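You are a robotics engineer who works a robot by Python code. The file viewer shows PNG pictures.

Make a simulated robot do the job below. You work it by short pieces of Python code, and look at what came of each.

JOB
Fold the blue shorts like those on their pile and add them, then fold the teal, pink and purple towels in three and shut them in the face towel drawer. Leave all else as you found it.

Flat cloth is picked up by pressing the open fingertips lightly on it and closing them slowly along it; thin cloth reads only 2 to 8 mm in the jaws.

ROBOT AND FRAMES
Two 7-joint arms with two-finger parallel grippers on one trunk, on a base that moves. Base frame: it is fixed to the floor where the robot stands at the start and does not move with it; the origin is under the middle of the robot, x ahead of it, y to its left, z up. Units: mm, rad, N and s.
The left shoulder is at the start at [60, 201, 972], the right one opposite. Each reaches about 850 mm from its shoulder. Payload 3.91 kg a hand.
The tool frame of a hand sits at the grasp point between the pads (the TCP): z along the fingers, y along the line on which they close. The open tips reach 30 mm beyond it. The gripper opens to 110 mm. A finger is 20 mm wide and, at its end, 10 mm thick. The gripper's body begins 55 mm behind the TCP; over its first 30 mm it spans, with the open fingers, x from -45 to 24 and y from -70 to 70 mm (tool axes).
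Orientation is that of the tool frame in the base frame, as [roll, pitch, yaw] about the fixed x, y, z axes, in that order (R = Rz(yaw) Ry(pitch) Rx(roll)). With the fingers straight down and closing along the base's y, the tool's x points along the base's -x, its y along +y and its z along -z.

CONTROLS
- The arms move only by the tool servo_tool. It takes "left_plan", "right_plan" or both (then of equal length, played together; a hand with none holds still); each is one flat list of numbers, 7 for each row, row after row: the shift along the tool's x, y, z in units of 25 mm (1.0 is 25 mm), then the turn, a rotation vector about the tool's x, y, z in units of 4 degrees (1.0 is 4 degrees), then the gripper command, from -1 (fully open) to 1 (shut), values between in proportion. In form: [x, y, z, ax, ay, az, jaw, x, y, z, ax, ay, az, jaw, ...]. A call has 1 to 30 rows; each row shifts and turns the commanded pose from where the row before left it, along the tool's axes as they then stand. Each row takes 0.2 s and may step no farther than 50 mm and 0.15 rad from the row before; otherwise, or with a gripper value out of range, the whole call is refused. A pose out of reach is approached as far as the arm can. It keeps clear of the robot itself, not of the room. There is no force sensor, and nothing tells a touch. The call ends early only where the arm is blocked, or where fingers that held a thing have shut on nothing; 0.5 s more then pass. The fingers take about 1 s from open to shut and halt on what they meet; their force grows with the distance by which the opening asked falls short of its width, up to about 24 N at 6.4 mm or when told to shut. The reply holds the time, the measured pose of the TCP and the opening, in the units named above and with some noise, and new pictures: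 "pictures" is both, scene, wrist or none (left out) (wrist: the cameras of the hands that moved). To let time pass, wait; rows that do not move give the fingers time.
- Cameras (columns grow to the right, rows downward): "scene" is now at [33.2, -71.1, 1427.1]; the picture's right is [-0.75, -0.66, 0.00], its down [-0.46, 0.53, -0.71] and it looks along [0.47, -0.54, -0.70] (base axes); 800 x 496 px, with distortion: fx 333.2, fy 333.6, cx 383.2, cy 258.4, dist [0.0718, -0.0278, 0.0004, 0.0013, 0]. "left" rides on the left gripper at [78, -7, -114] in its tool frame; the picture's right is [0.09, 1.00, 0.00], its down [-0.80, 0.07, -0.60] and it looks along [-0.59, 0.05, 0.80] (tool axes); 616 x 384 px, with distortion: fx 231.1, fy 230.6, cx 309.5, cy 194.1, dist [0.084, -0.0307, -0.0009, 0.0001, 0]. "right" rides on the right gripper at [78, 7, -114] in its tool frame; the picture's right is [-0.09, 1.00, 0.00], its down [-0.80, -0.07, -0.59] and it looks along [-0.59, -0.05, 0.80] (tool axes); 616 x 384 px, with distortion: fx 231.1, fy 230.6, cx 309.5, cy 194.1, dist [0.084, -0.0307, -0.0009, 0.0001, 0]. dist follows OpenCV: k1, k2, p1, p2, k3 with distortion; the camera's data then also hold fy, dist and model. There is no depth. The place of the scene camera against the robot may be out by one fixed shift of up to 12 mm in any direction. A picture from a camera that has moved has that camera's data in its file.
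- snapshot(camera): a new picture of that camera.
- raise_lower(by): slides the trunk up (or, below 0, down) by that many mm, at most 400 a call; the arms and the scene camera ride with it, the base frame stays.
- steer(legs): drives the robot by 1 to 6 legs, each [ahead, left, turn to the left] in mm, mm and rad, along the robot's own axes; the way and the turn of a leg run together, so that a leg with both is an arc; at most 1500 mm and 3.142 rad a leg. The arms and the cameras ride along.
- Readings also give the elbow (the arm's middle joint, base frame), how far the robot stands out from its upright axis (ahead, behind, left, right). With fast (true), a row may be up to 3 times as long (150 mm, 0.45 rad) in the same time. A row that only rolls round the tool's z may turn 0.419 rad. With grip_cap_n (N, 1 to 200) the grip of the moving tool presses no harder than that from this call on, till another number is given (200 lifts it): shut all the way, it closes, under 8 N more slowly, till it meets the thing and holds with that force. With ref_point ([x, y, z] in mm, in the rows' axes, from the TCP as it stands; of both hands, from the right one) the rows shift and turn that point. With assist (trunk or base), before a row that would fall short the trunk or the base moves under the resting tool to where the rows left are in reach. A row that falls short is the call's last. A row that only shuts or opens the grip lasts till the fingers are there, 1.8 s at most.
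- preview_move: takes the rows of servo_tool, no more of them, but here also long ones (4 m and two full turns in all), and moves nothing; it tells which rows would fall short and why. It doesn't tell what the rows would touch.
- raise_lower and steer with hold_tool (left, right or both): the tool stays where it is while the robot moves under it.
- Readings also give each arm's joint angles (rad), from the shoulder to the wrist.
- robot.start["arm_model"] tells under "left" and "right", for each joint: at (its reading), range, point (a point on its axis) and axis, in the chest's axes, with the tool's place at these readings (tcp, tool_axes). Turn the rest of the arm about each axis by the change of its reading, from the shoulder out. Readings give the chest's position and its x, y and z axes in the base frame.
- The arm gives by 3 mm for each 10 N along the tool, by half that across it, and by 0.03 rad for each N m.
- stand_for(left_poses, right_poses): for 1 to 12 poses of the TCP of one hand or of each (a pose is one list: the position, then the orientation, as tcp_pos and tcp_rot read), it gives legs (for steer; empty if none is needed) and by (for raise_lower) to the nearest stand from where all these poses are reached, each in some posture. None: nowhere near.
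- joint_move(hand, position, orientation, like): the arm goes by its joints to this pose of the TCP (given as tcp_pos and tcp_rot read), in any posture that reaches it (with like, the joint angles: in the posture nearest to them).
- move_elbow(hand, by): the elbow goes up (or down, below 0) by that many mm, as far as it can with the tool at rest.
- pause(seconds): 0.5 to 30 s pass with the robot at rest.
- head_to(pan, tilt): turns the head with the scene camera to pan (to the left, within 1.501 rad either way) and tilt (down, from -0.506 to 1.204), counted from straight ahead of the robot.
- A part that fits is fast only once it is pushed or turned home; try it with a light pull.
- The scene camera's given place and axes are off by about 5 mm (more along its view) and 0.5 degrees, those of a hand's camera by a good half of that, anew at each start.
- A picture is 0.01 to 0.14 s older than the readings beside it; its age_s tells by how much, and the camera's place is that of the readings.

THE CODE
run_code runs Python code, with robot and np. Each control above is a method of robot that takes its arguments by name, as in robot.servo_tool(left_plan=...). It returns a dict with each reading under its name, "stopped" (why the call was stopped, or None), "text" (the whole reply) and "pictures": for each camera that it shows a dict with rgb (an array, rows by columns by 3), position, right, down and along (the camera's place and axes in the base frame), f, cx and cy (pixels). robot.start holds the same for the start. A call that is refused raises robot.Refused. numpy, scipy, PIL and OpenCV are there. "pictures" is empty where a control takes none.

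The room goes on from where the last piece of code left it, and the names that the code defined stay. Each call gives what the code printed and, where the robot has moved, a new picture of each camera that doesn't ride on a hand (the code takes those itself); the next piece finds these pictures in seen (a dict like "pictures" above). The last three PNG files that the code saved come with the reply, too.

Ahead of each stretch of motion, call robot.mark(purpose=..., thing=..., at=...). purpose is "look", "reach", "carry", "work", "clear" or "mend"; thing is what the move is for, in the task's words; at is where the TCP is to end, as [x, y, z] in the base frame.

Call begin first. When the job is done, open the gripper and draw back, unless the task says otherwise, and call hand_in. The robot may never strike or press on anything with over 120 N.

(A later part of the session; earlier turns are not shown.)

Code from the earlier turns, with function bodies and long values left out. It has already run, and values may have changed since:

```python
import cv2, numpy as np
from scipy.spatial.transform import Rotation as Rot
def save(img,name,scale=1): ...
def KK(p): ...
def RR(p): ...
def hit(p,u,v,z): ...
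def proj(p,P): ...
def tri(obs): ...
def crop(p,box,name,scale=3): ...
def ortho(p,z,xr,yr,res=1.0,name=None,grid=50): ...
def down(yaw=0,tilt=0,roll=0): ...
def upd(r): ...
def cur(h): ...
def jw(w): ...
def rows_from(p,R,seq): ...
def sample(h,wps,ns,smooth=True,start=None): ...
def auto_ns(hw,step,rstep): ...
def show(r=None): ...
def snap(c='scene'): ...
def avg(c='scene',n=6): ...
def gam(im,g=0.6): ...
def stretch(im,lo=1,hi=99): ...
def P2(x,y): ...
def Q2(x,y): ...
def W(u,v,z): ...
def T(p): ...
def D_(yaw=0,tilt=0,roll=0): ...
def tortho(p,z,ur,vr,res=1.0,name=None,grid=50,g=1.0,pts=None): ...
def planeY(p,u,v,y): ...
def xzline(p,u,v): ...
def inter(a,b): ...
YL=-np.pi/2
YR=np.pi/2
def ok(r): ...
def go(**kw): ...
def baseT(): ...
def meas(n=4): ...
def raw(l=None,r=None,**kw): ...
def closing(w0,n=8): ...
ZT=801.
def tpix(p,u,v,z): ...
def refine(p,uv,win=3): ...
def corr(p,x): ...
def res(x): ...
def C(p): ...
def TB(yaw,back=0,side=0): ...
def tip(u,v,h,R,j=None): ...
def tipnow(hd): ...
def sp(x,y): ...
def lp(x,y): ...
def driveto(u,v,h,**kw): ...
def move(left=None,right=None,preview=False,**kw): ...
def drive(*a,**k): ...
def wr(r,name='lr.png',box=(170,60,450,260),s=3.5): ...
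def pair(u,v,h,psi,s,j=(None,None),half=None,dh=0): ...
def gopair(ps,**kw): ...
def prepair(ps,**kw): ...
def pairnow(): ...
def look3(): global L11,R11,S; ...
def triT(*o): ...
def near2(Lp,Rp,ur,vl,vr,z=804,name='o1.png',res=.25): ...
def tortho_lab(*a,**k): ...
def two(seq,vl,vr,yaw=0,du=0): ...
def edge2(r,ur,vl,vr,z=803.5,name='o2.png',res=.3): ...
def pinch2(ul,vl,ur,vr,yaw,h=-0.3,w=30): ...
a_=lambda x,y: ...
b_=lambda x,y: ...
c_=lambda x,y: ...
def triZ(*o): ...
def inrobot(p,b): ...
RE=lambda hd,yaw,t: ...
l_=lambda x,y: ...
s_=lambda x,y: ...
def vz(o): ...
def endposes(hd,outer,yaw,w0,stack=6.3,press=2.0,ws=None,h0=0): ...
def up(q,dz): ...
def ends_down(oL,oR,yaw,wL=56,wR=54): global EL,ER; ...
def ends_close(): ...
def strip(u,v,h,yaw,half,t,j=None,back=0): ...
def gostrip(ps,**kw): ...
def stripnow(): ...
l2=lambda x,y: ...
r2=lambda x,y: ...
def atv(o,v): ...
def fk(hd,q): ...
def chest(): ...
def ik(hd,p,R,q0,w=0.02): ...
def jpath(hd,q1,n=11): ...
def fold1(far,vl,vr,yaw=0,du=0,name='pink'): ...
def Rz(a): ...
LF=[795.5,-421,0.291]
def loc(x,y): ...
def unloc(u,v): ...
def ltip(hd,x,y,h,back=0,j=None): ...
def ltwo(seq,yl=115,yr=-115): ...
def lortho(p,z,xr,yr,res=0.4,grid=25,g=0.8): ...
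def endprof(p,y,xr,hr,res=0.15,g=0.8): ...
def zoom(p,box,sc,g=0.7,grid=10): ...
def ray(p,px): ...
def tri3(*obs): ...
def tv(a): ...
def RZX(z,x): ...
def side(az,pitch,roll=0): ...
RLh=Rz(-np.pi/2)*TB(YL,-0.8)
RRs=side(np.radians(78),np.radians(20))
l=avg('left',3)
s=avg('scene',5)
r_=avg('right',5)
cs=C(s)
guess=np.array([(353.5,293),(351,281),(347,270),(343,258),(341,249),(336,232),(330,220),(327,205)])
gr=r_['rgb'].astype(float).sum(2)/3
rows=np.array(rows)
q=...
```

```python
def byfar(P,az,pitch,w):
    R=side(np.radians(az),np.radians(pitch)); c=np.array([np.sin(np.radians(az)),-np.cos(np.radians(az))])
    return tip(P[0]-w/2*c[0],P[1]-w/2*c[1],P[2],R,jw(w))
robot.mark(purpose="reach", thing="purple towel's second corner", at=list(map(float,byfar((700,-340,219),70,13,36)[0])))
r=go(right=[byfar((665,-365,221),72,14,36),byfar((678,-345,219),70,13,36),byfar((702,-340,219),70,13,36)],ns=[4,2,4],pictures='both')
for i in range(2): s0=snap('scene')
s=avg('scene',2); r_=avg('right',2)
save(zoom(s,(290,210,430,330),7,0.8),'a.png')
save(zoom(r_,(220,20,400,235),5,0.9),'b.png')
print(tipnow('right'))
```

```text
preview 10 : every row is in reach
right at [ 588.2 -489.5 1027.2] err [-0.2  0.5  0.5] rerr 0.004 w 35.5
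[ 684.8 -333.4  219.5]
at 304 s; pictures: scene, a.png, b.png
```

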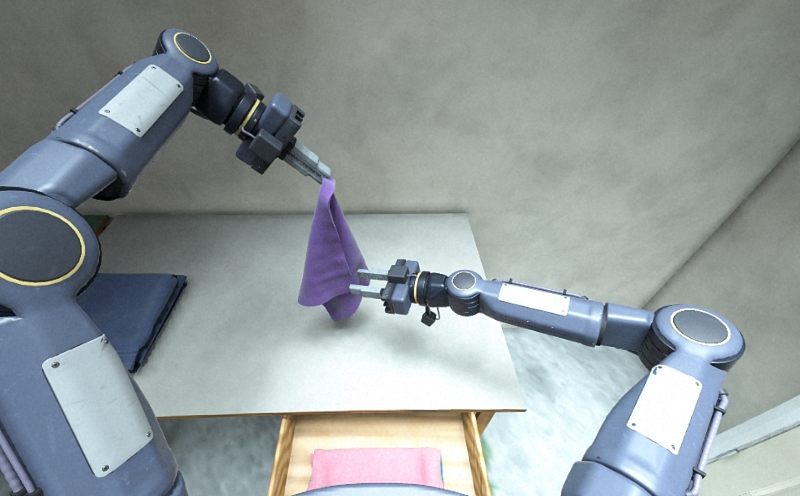

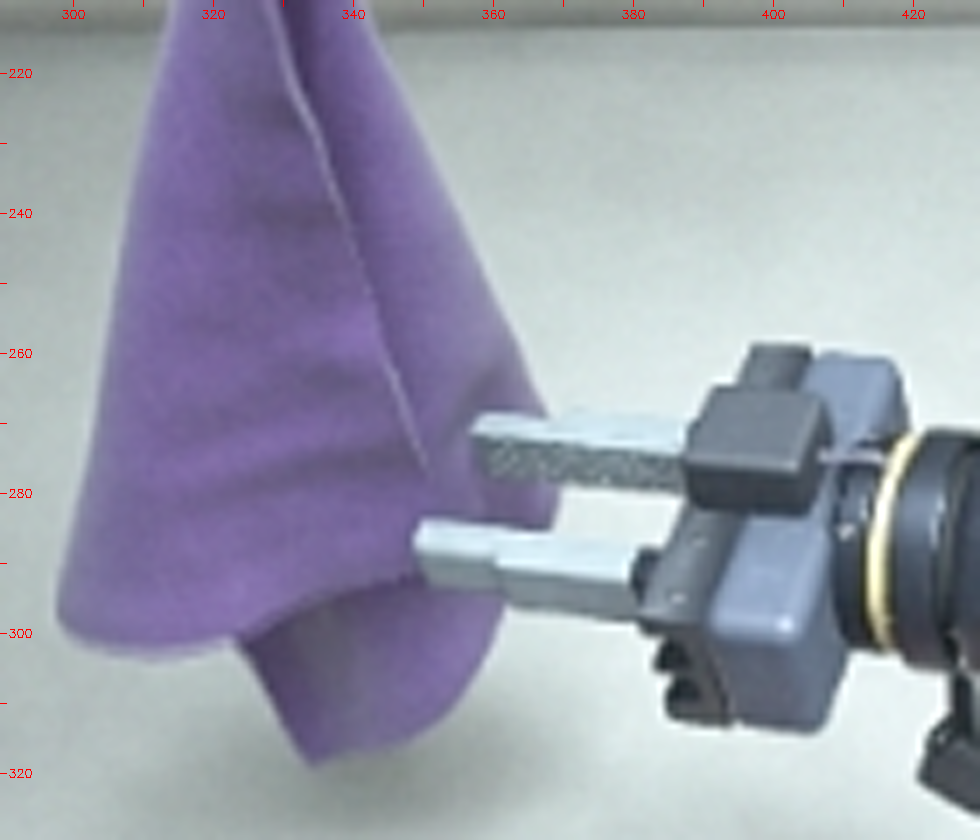

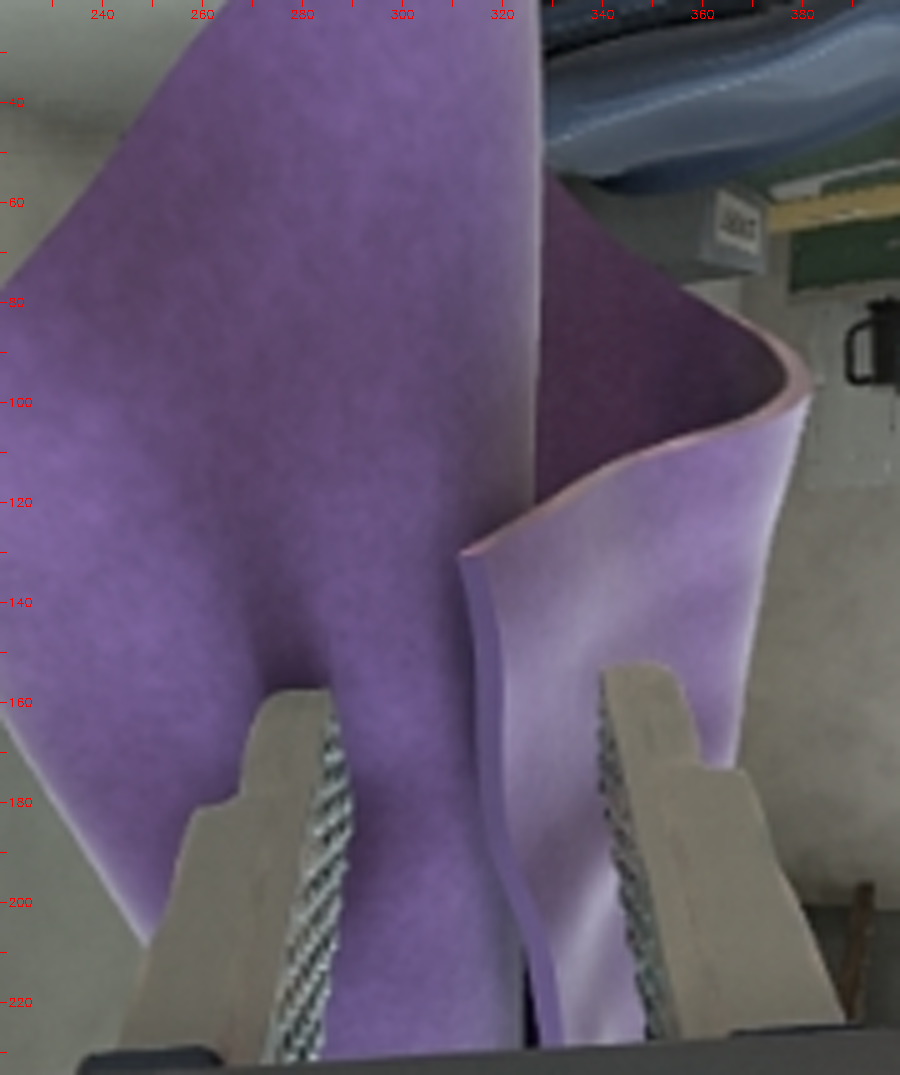

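```python
cs=C(s)
def edge_tri(cs,r_,spx,curve):
    curve=np.array(curve,float)
    o,d=ray(cs,spx); ts=np.linspace(550,850,601); X=o+ts[:,None]*d
    uv=np.array(proj(r_,X))[:,:2]
    e=uv[:,0]-np.interp(uv[:,1],curve[:,1],curve[:,0]); k=np.argmin(abs(e)); q=T(X[k])
    p,R=cur('right')[:2]
    return np.round([q[0],q[1],q[2]-ZT],1),np.round(uv[k]),np.round(R.inv().apply(X[k]-p),1)
cv=[(314,130),(317.5,150),(317.5,180),(322,200),(329,225)]
for px in [(350.5,277),(346,264),(342,248)]:
    print(edge_tri(cs,r_,px,cv))
r=go(right=[byfar((708,-314,215),72,13,36)],ns=[2],pictures='both')
for i in range(2): s0=snap('scene')
s=avg('scene',2); r_=avg('right',2)
save(zoom(s,(280,210,420,330),7,0.8),'a.png')
save(zoom(r_,(220,20,400,235),5,0.9),'b.png')
print(tipnow('right'))
```

```text
(array([ 683.3, -323.7,  231.8]), array([317., 173.]), array([-14. ,   4.8,  35.6]))
(array([ 679.5, -318. ,  276.4]), array([328., 221.]), array([-58.3,  10.4,  29.5]))
(array([ 682.4, -313.6,  318.6]), array([329., 258.]), array([-100.6,    9.4,   25. ]))
preview 2 : every row is in reach
right at [ 600.3 -466.8 1023.2] err [0.2 0.  0.5] rerr 0.004 w 35.5
[ 691.  -308.3  215.5]
at 307 s; pictures: scene, a.png, b.png
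```

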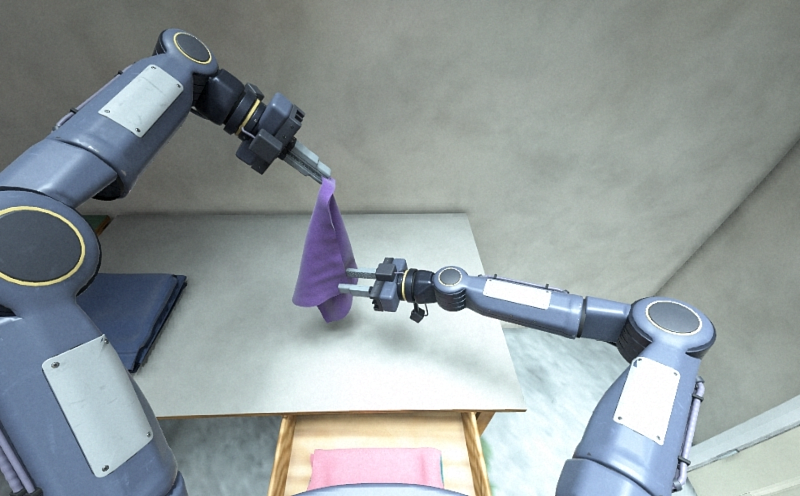

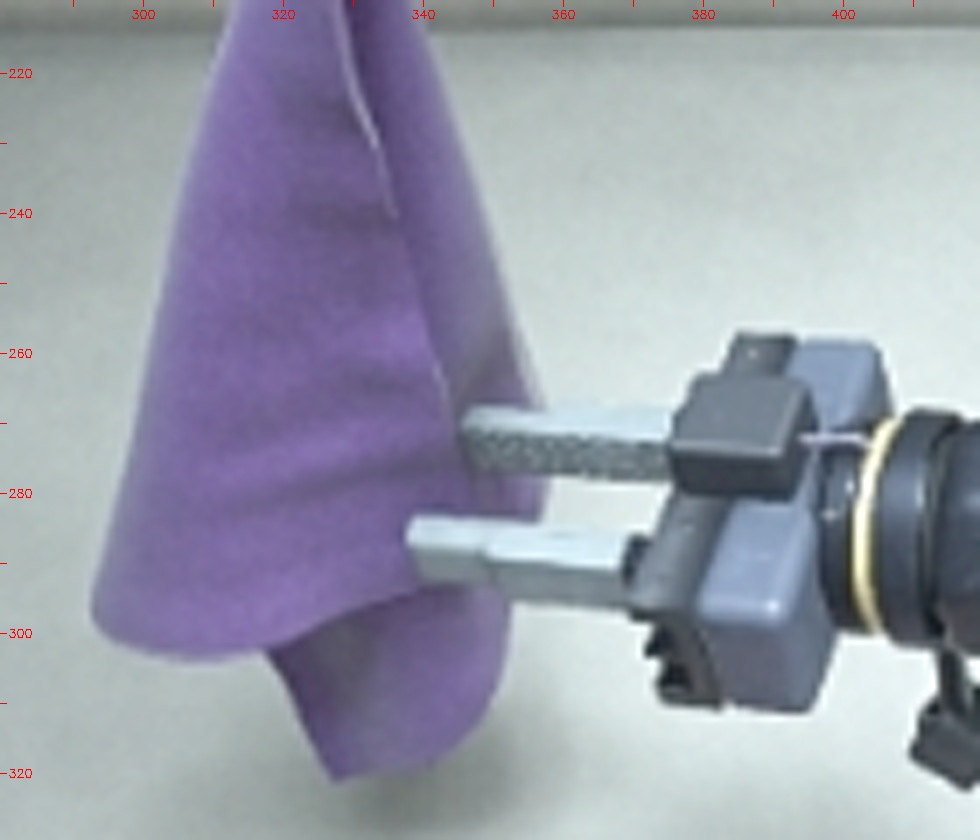

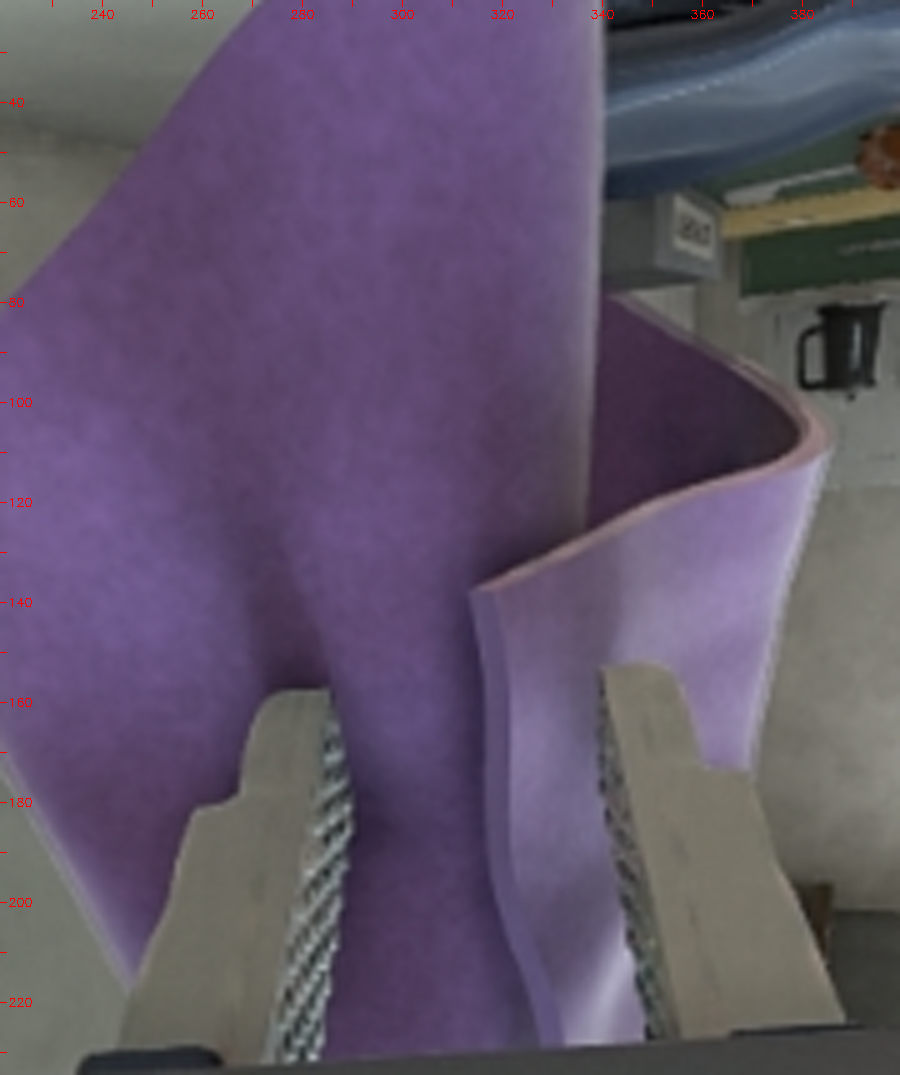

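```python
s=avg('scene',8); r_=avg('right',4); cs=C(s)
im=s['rgb'][235:305,320:375].astype(float)
im=cv2.resize(im,None,fx=14,fy=14,interpolation=cv2.INTER_CUBIC)
im=np.clip((im-im.min())*2.6,0,255).astype(np.uint8).copy()
for x in range(325,375,5):
    k=int((x-320+.5)*14); cv2.line(im,(k,0),(k,8),(255,0,0),1); cv2.putText(im,str(x),(k-12,20),0,0.4,(255,0,0),1)
for y in range(240,305,5):
    k=int((y-235+.5)*14); cv2.line(im,(0,k),(8,k),(255,0,0),1); cv2.putText(im,str(y),(10,k+4),0,0.4,(255,0,0),1)
save(im,'a.png')
cv=[(316,138),(318.5,160),(319.5,195),(323,210),(329,225)]
for px in [(345,278),(343,268),(341,260)]:
    print(edge_tri(cs,r_,px,cv))
```

```text
(array([ 683.8, -311.6,  228.3]), array([319., 180.]), array([-11.3,   5.9,  21.9]))
(array([ 679. , -310.9,  265.2]), array([329., 226.]), array([-47. ,  10.8,  13. ]))
(array([ 681. , -308.7,  286.7]), array([329., 247.]), array([-68.6,   9.6,  10.8]))
at 308 s; pictures: a.png
```

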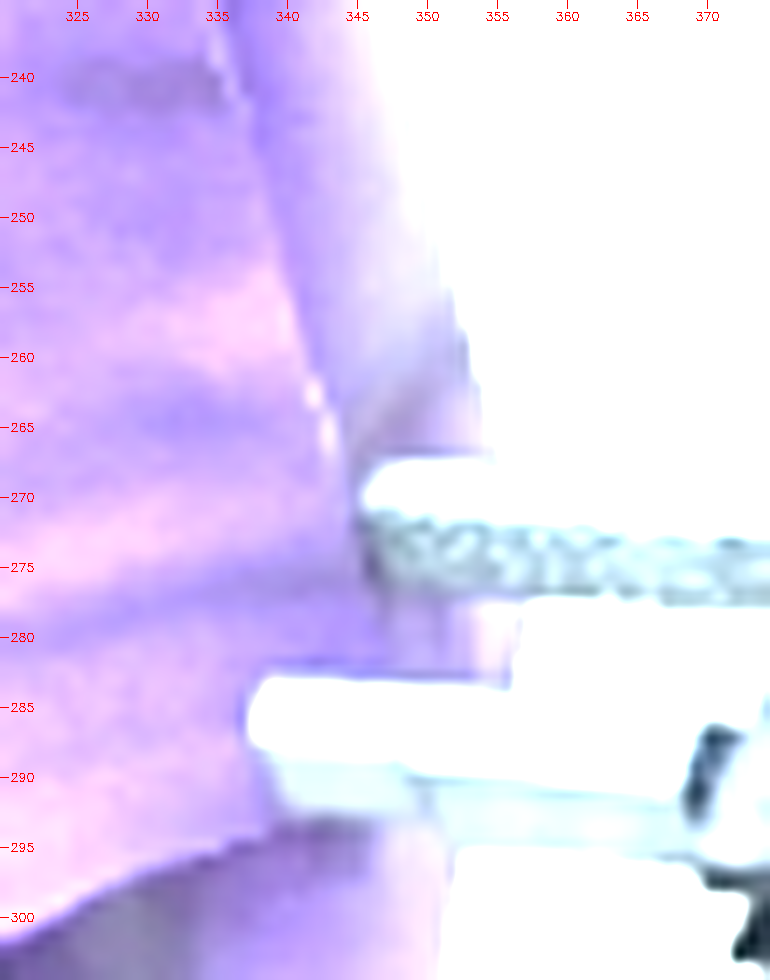

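```python
e=byfar((717,-296,214),72,13,36)
r=go(right=[e],ns=[2])
r=raw(None,[[0,0,0,0,0,0,jw(18)],[0,0,0,0,0,0,1],[0,0,0,0,0,0,1]],pictures='wrist')
s=avg('scene',3); r_=avg('right',3)
save(zoom(s,(270,210,410,330),7,0.8),'a.png')
save(zoom(r_,(220,20,400,235),5,0.9),'b.png')
print(tipnow('right')); show()
```

```text
preview 2 : every row is in reach
right at [ 612.7 -450.8 1022.1] err [0.2 0.2 0.4] rerr 0.004 w 35.5
L [ 719.7 -278.  1276.7] 3.9 R [ 690.9 -317.9 1022. ] 2.6 t 311.1
[ 699.8 -290.1  214.3]
left [ 648.9 -417.4 1276.7] rot [ 2.341  0.    -0.199] w 3.9 elb [381.0, -174.0, 1381.0] q [-0.065, 0.585, 0.101, 0.902, 0.387, 1.573, -2.962]
right [ 612.6 -450.7 1022. ] rot [ 3.131  1.344 -2.096] w 2.6 elb [320.0, -862.0, 1133.0] q [0.574, 1.309, 1.08, 1.74, -0.117, 0.161, -1.459]
base [79.9, -398.7, -0.216] trunk [-555.0, 35.0] out [660.0, 290.0, 360.0, 470.0] t 311.1
at 313 s; pictures: scene, a.png, b.png
```

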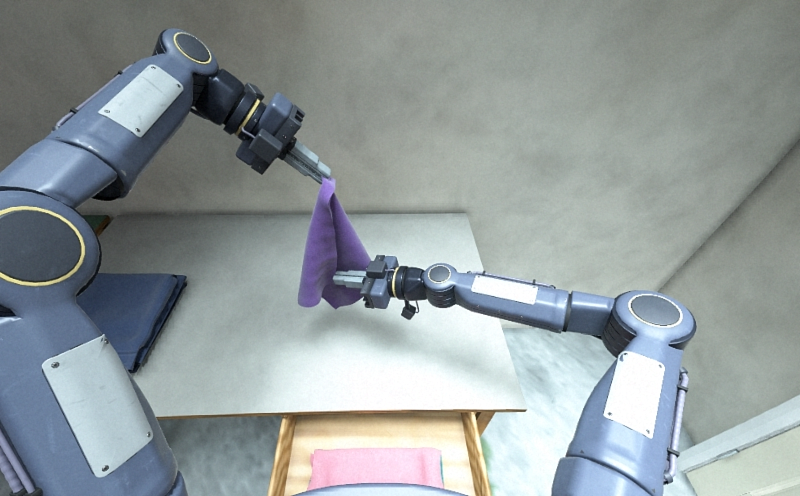

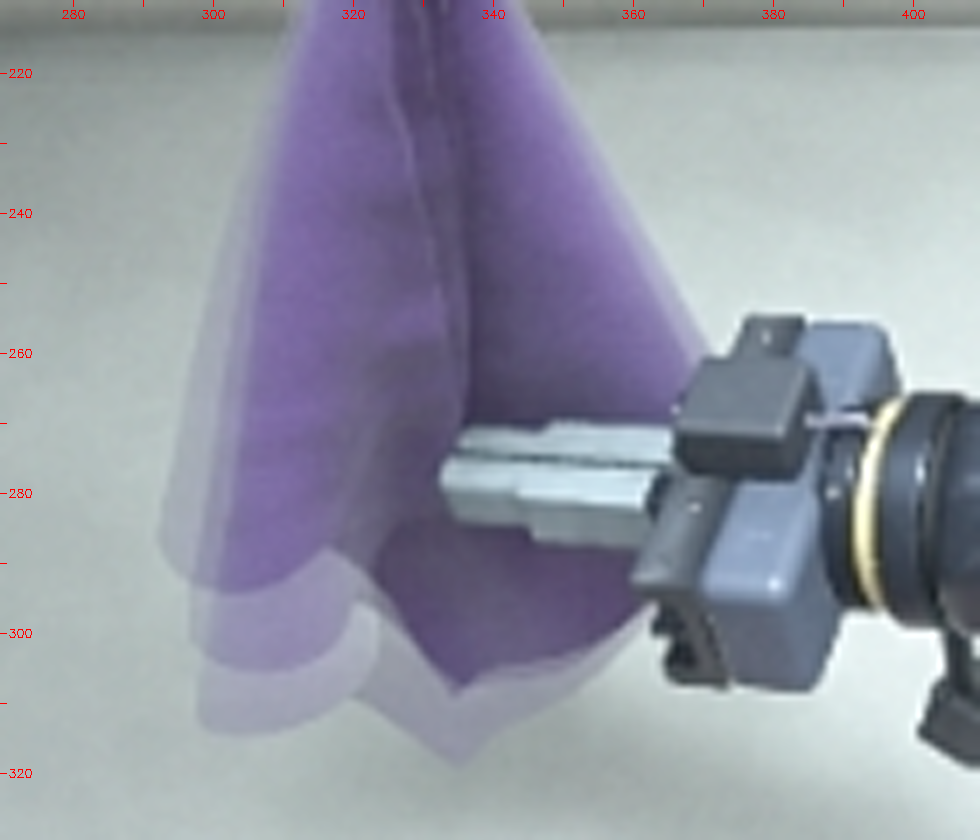

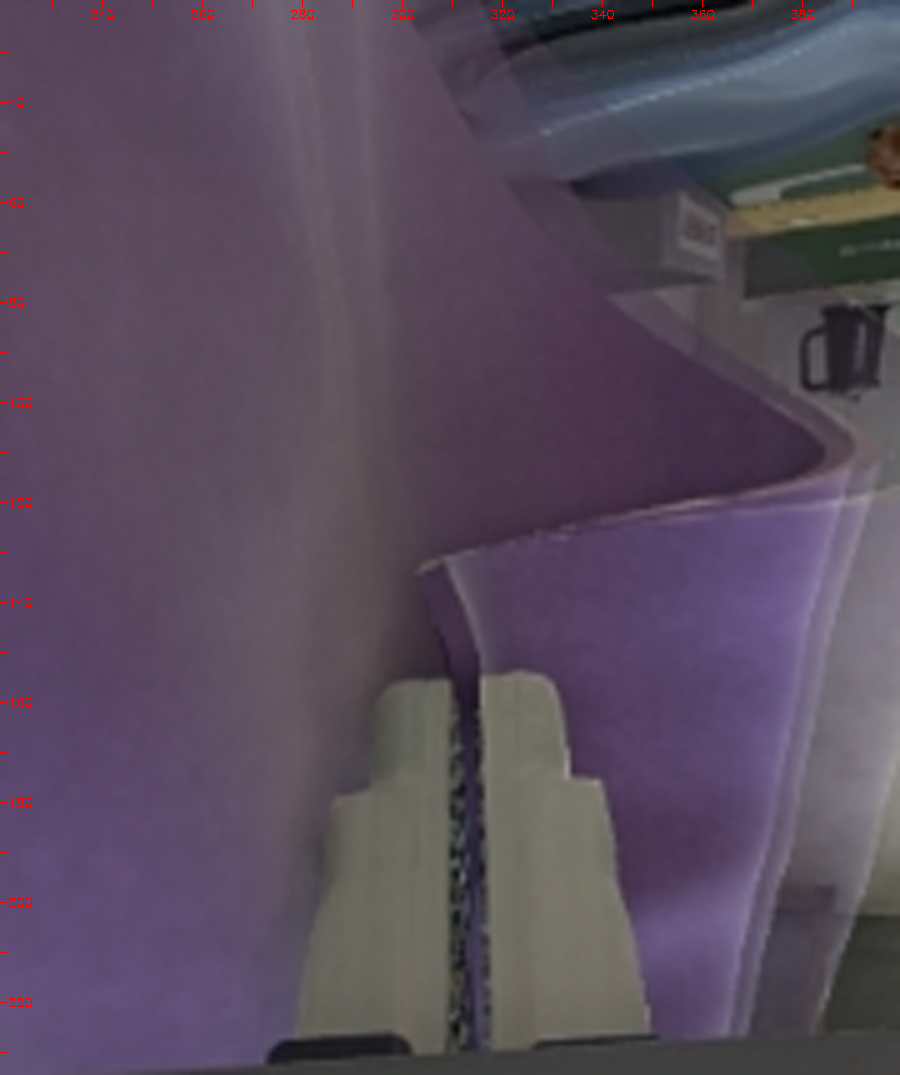

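```python
from scipy.spatial.transform import Slerp
RR0=cur('right')[1]; RR1=TB(YR,-0.7)
sl=Slerp([0,1],Rot.concatenate([RR0,RR1]))
Lp=[(740,-285,452),(790,-268,440),(838,-258,372),(862,-256,305)]
Rp_=[(728,-385,232),(790,-470,298),(846,-508,326),(874,-512,332)]
fr=[0.25,0.55,0.85,1.0]
Lw=[tip(*p,Rz(-np.pi/2*(1-f))*TB(YL,-0.8+0.1*f),1) for p,f in zip(Lp,fr)]
Rw=[tip(*p,sl(f),1) for p,f in zip(Rp_,fr)]
print([round(np.linalg.norm(np.array(a_)-np.array(b_))) for a_,b_ in zip(Lp,Rp_)], (RR1*RR0.inv()).magnitude())
robot.mark(purpose="work", thing="spread the purple towel", at=list(map(float,Rw[-1][0])))
r=go(left=Lw,right=Rw,ns=[6,6,6,4],pictures='both')
for i in range(2): s0=snap('scene')
s=snap('scene'); r_=snap('right'); l=snap('left')
save(zoom(s,(270,130,520,330),4,0.8),'a.png')
save(np.vstack([gam(l['rgb'][0:260],0.7),gam(r_['rgb'][0:260],0.7)]),'lr.png',1.6)
show()
```

```text
[242, 247, 254, 258] 1.4182286493746825
preview 22 : every row is in reach
left at [ 773.3 -420.9 1128.8] err [-0.5 -0.3 -0.1] rerr 0.006 w 3.7
right at [ 733.6 -673.6 1155.7] err [-0.3  0.2 -0.2] rerr 0.001 w 2.6
left [ 773.3 -420.9 1128.8] rot [ 2.438 -0.004  1.365] w 3.7 elb [359.0, -302.0, 1386.0] q [-0.618, 0.77, -0.632, 1.279, -0.058, 0.548, -1.374]
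right [ 733.6 -673.6 1155.7] rot [-2.442  0.    -1.775] w 2.6 elb [299.0, -711.0, 1361.0] q [-0.155, 0.726, 0.213, 1.143, -0.85, 0.798, -0.977]
base [79.9, -398.7, -0.216] trunk [-555.0, 35.0] out [730.0, 290.0, 300.0, 330.0] t 319.0
at 321 s; pictures: scene, a.png, lr.png
```

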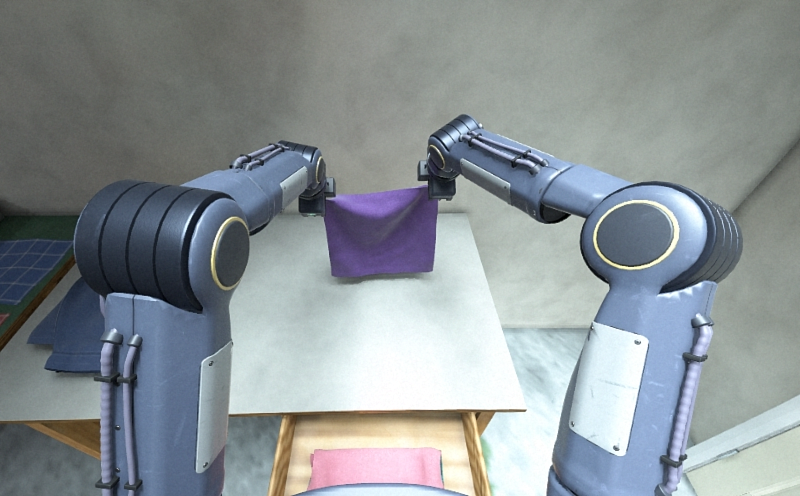

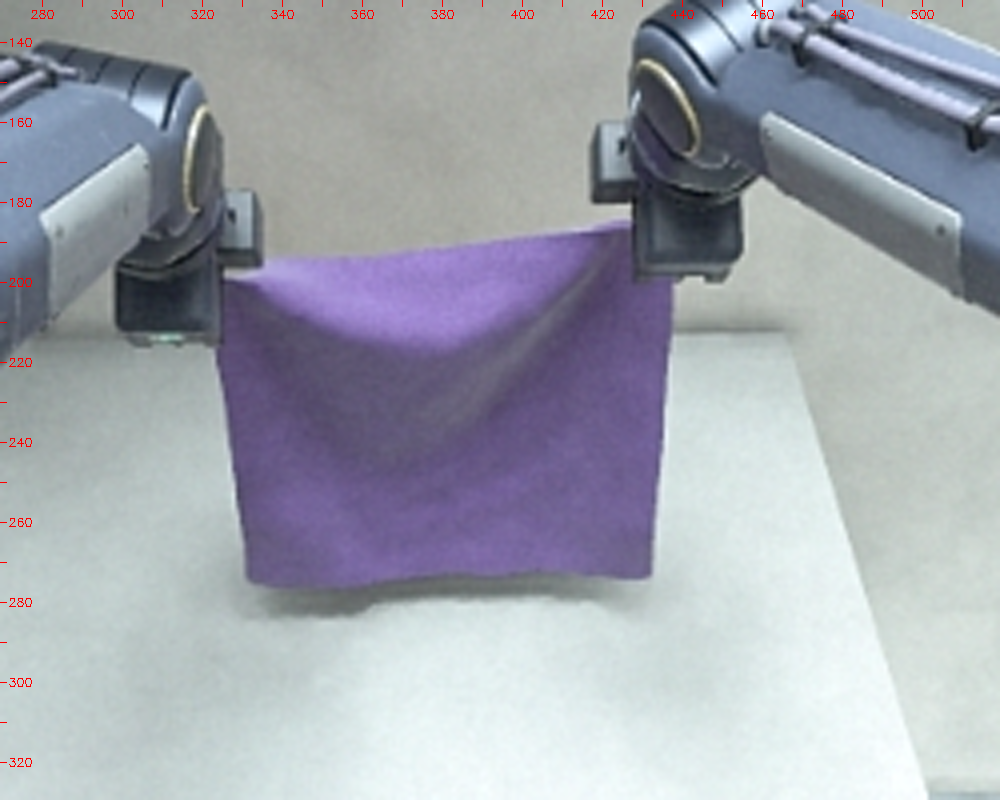

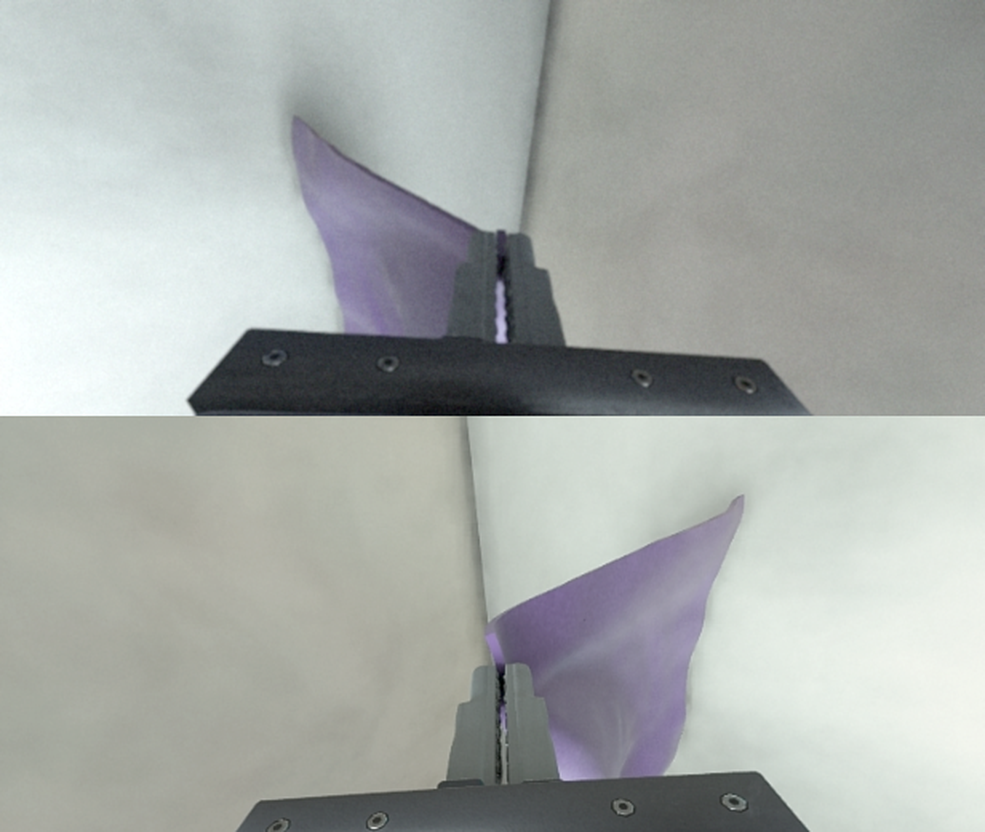

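```python
cs=C(s)
print(tri3((cs,(331,275)),(l,(184,73))),tri3((cs,(432,274)),(r_,(464,49))))
RLf=TB(YL,-0.7); RRf=TB(YR,-0.7)
Lp=[(853,276),(818,250),(750,195),(680,130),(615,72),(572,40)]
off=[(10,28),(6,29),(0,30),(-6,29),(-14,26),(-22,20)]
Lw=[tip(u,-254,h,RLf,1) for u,h in Lp]
Rw=[tip(u+o[0],-514,h+o[1],RRf,1) for (u,h),o in zip(Lp,off)]
robot.mark(purpose="work", thing="lay the purple towel flat", at=list(map(float,Lw[-1][0])))
r=go(left=Lw,right=Rw,ns=[2,2,4,4,4,3],pictures='both')
s=avg('scene',3); r_=avg('right',2); l=avg('left',2)
tortho(C(s),803.5,(480,900),(-600,-180),0.45,'o.png',50,0.8);
save(np.vstack([gam(l['rgb'][0:260],0.7),gam(r_['rgb'][0:260],0.7)]),'lr.png',1.6)
show()
```

```text
(array([ 867.1, -247.8,   34.2]), [4.4, 4.4]) (array([ 859.7, -538.5,   35.3]), [0.6, 0.6])
preview 19 : every row is in reach
left at [ 490.2 -360.3  864.1] err [ 0.1 -0.1  0.2] rerr 0.005 w 3.7
right at [ 415.9 -610.3  885. ] err [-0.2  0.1  1.1] rerr 0.004 w 2.6
left [ 490.2 -360.3  864.1] rot [ 2.438 -0.004  1.367] w 3.7 elb [348.0, -426.0, 1319.0] q [-0.833, 1.154, -0.625, 2.423, 0.143, -0.784, -1.136]
right [ 415.9 -610.3  885. ] rot [-2.442  0.004 -1.775] w 2.6 elb [340.0, -698.0, 1328.0] q [-0.168, 0.887, 0.051, 2.506, -2.641, 1.0, 1.178]
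base [79.9, -398.7, -0.216] trunk [-555.0, 35.0] out [420.0, 290.0, 300.0, 300.0] t 325.9
at 326 s; pictures: scene, o.png, lr.png
```

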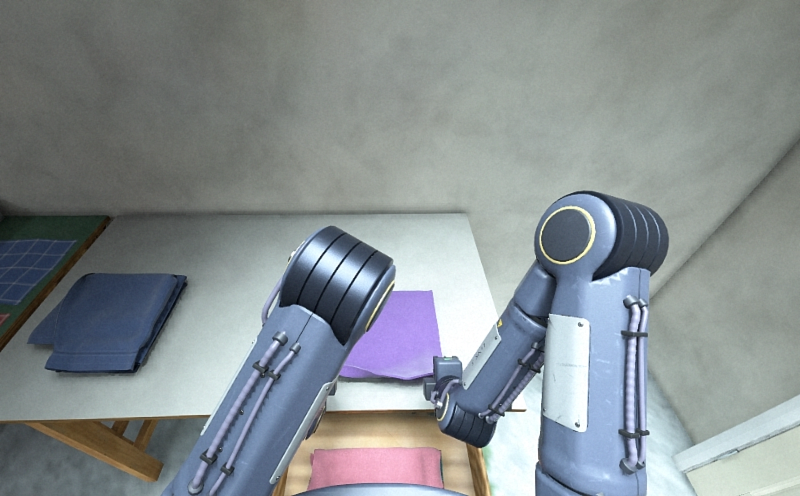

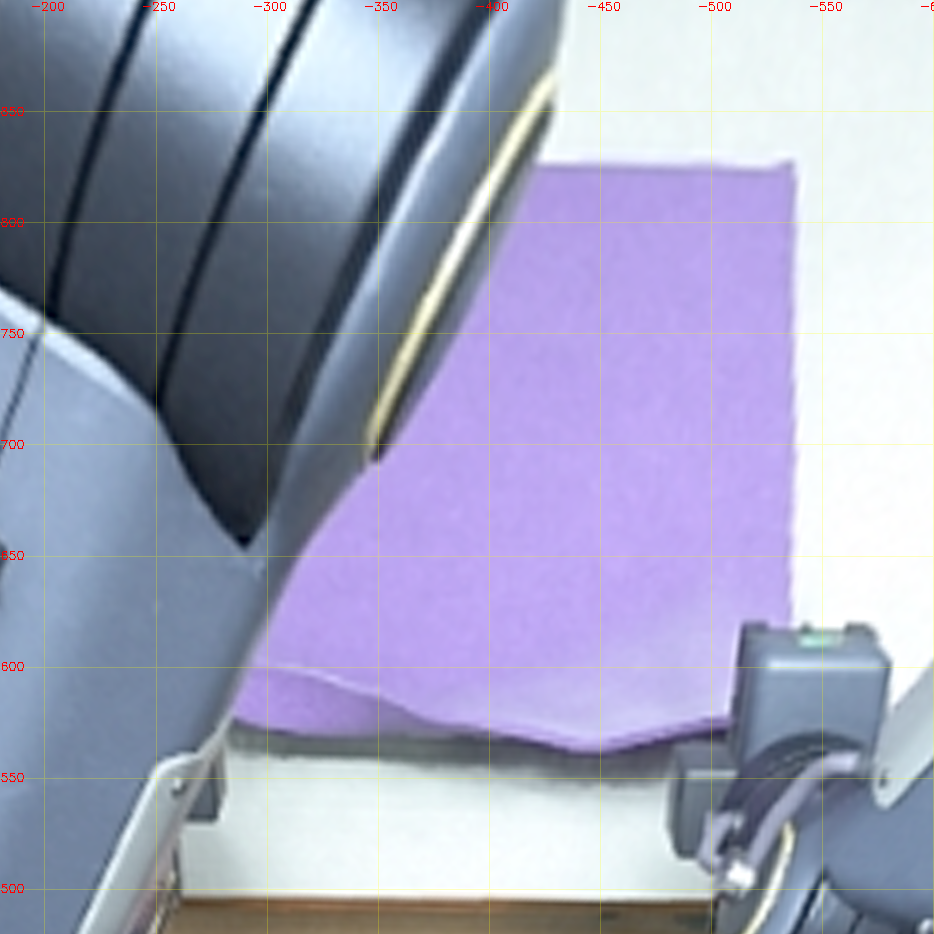

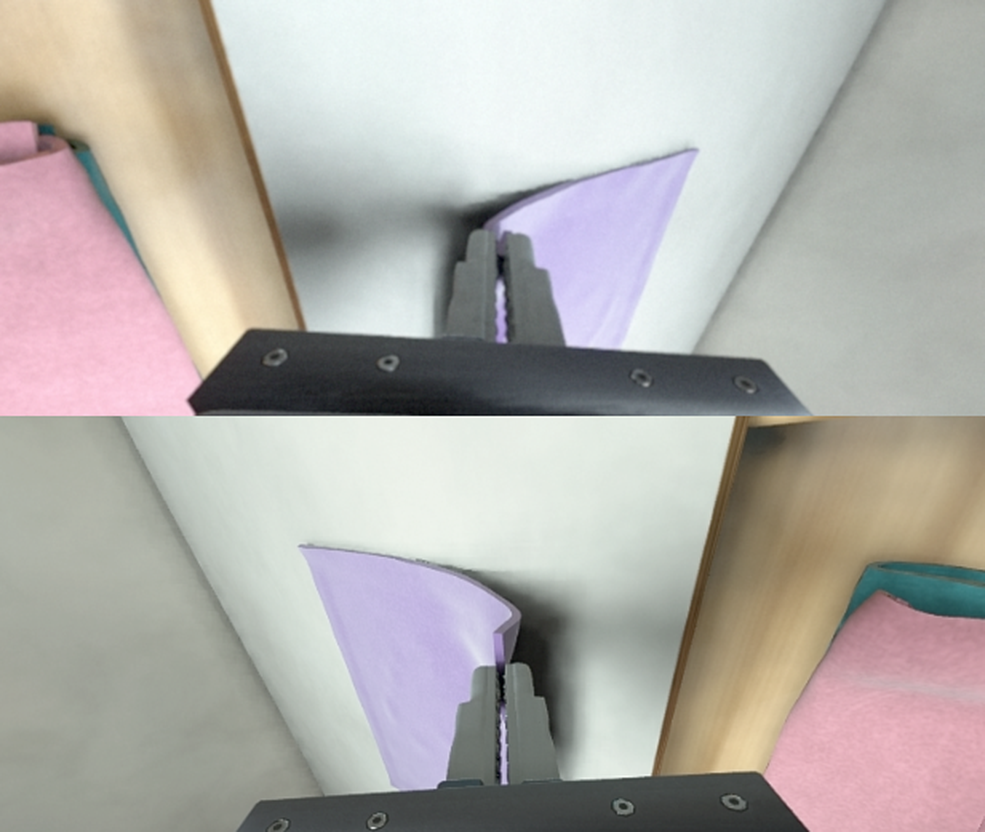

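```python
print(np.round(T(hit(l,695/1.6,149/1.6,803.5)),1) if True else '', np.round(T(hit(r_,301/1.6,(545-416)/1.6,803.5)),1))
Lp=[(590,58,-.52),(620,66,-.27),(655,54,.03),(678,30,.22),(687,14,.3)]
Rp_=[(580,80,-.52),(620,90,-.27),(668,72,.03),(699,38,.22),(713,15,.3)]
Lw=[tip(u,-253,h,TB(YL,b),1) for u,h,b in Lp]
Rw=[tip(u,-514,h,TB(YR,b),1) for u,h,b in Rp_]
robot.mark(purpose="work", thing="fold the purple towel's near third", at=list(map(float,Lw[-1][0])))
r=go(left=Lw,right=Rw,ns=[2,3,3,2,2],pictures='both')
s=avg('scene',3); r_=avg('right',2); l=avg('left',2)
tortho(C(s),803.5,(560,900),(-600,-180),0.45,'o.png',50,0.8);
save(np.vstack([gam(l['rgb'][20:260,100:520],0.8),gam(r_['rgb'][20:260,100:520],0.8)]),'lr.png',2.3)
show()
```

```text
Traceback (most recent call last):
  File "code134", line 1, in <module>
    print(np.round(T(hit(l,695/1.6,149/1.6,803.5)),1) if True else '', np.round(T(hit(r_,301/1.6,(545-416)/1.6,803.5)),1))
                     ~~~^^^^^^^^^^^^^^^^^^^^^^^^^
  File "code2", line 14, in hit
    d=ray(p,u,v); o=np.array(p['position'],float); return o+d*(z-o[2])/d[2]
TypeError: ray() takes 2 positional arguments but 3 were given
at 326 s; pictures: none, as the robot has not moved
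```

```python
_ray2=ray
def ray(p,a,b=None):
    return _ray2(p,a) if b is None else _ray2(p,(a,b))[1]
print(np.round(T(hit(l,695/1.6,149/1.6,803.5)),1), np.round(T(hit(r_,301/1.6,(545-416)/1.6,803.5)),1))
Lp=[(590,58,-.52),(620,66,-.27),(655,54,.03),(678,30,.22),(687,14,.3)]
Rp_=[(580,80,-.52),(620,90,-.27),(668,72,.03),(699,38,.22),(713,15,.3)]
Lw=[tip(u,-253,h,TB(YL,b),1) for u,h,b in Lp]
Rw=[tip(u,-514,h,TB(YR,b),1) for u,h,b in Rp_]
robot.mark(purpose="work", thing="fold the purple towel's near third", at=list(map(float,Lw[-1][0])))
r=go(left=Lw,right=Rw,ns=[2,3,3,2,2],pictures='both')
s=avg('scene',3); r_=avg('right',2); l=avg('left',2)
tortho(C(s),803.5,(560,900),(-600,-180),0.45,'o.png',50,0.8);
save(np.vstack([gam(l['rgb'][20:260,100:520],0.8),gam(r_['rgb'][20:260,100:520],0.8)]),'lr.png',2.3)
show()
```

```text
[ 818.8 -240.2  803.5] [ 819.3 -536.5  803.5]
preview 12 : every row is in reach
left at [ 630.3 -388.3  844.1] err [-0.3 -0.2  0.4] rerr 0.002 w 3.7
right at [ 603.1 -648.5  845.6] err [-0.3  0.5  0.9] rerr 0.003 w 2.6
left [ 630.3 -388.3  844.1] rot [-2.843  0.     1.367] w 3.7 elb [475.0, -309.1, 1252.0] q [-0.236, 1.199, -0.297, 1.173, -0.031, 1.122, -1.41]
right [ 603.1 -648.5  845.6] rot [ 2.841  0.003 -1.773] w 2.6 elb [400.0, -717.0, 1208.0] q [0.009, 1.26, 0.192, 0.995, -0.513, 1.292, -1.204]
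base [79.9, -398.7, -0.216] trunk [-555.0, 35.0] out [680.0, 290.0, 290.0, 310.0] t 329.1
at 329 s; pictures: scene, o.png, lr.png
```

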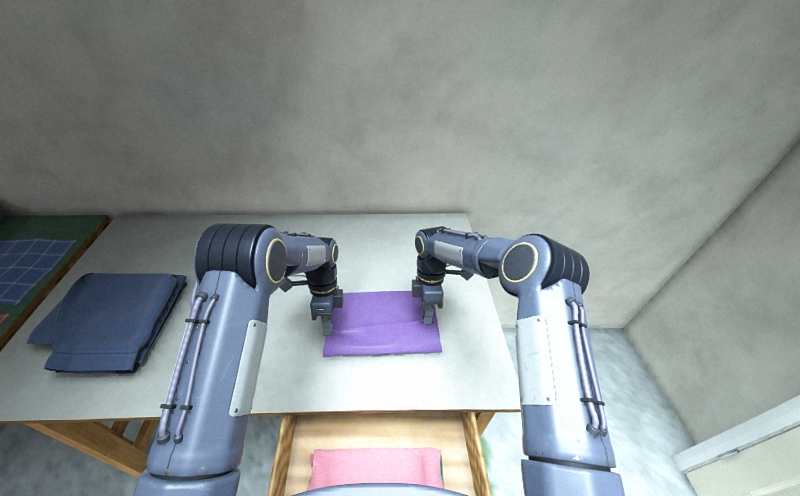

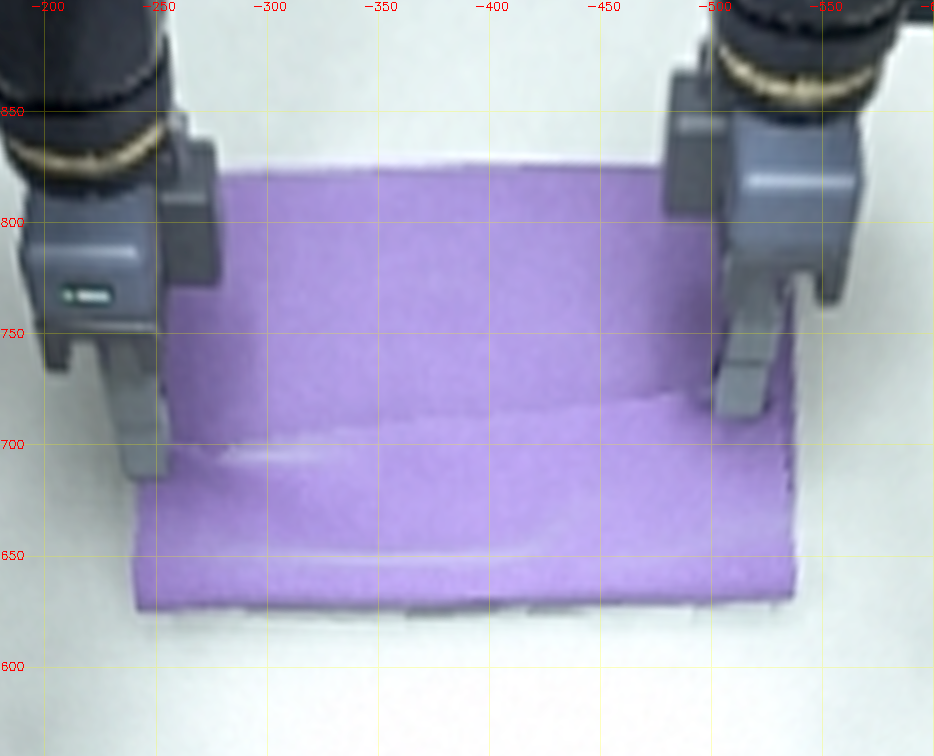

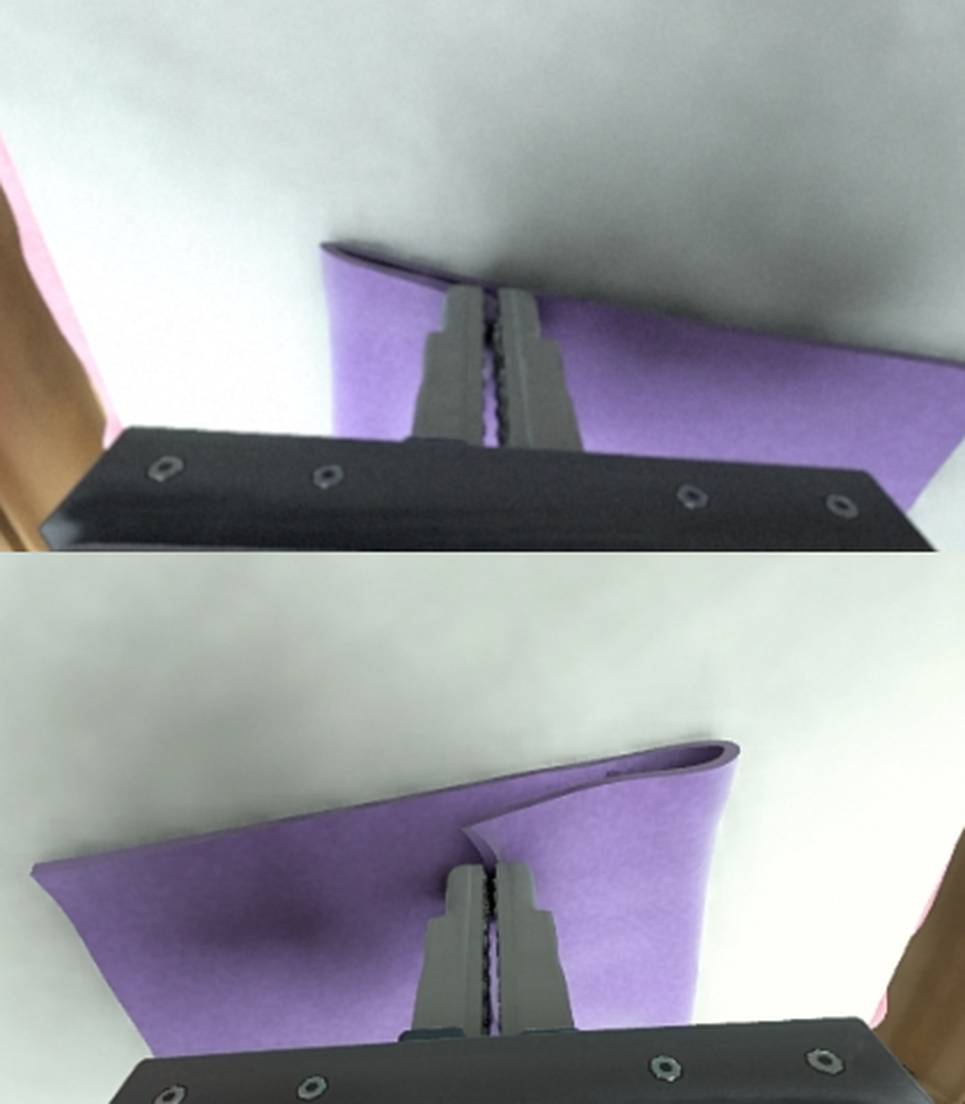

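```python
j=jw(30)
Lw=[tip(700,-253,16,TB(YL,.22),jw(26)),tip(735,-256,18,TB(YL,.1),j),tip(797,-274,20,TB(YL,0),j)]
Rw=[tip(725,-514,17,TB(YR,.22),jw(26)),tip(760,-511,19,TB(YR,.1),j),tip(798,-503,20,TB(YR,0),j)]
robot.mark(purpose="reach", thing="purple towel's far edge", at=list(map(float,Lw[-1][0])))
r=go(left=Lw,right=Rw,ns=[4,3,3],pictures='both')
s=avg('scene',3); r_=avg('right',2); l=avg('left',2)
tortho(C(s),803.5,(560,900),(-600,-180),0.45,'o.png',50,0.8);
LF[:]=[821,-388.5,0]
save(np.hstack([lortho(l,803.5,(-220,30),(60,190)),lortho(r_,803.5,(-220,30),(-190,-60))]),'o2.png',1.4)
save(np.vstack([gam(l['rgb'][20:260,0:420],0.8),gam(r_['rgb'][20:260,196:616],0.8)]),'lr.png',2.3)
show()
```

```text
preview 10 : every row is in reach
left at [ 725.1 -429.2  851. ] err [-0.3 -0.1  0. ] rerr 0.004 w 30.3
right at [ 680.2 -652.9  851.2] err [-0.   0.7  0.2] rerr 0.004 w 30.4
left [ 725.1 -429.2  851. ] rot [-3.138e+00  2.000e-03  1.367e+00] w 30.3 elb [479.0, -329.0, 1226.0] q [-0.251, 1.293, -0.326, 0.915, -0.037, 1.004, -1.388]
right [ 680.2 -652.9  851.2] rot [ 3.138  0.    -1.773] w 30.4 elb [406.0, -702.0, 1204.0] q [-0.035, 1.286, 0.171, 0.887, -0.588, 1.086, -1.189]
base [79.9, -398.7, -0.216] trunk [-555.0, 35.0] out [700.0, 290.0, 290.0, 300.0] t 331.7
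at 332 s; pictures: scene, o.png, o2.png, lr.png
```

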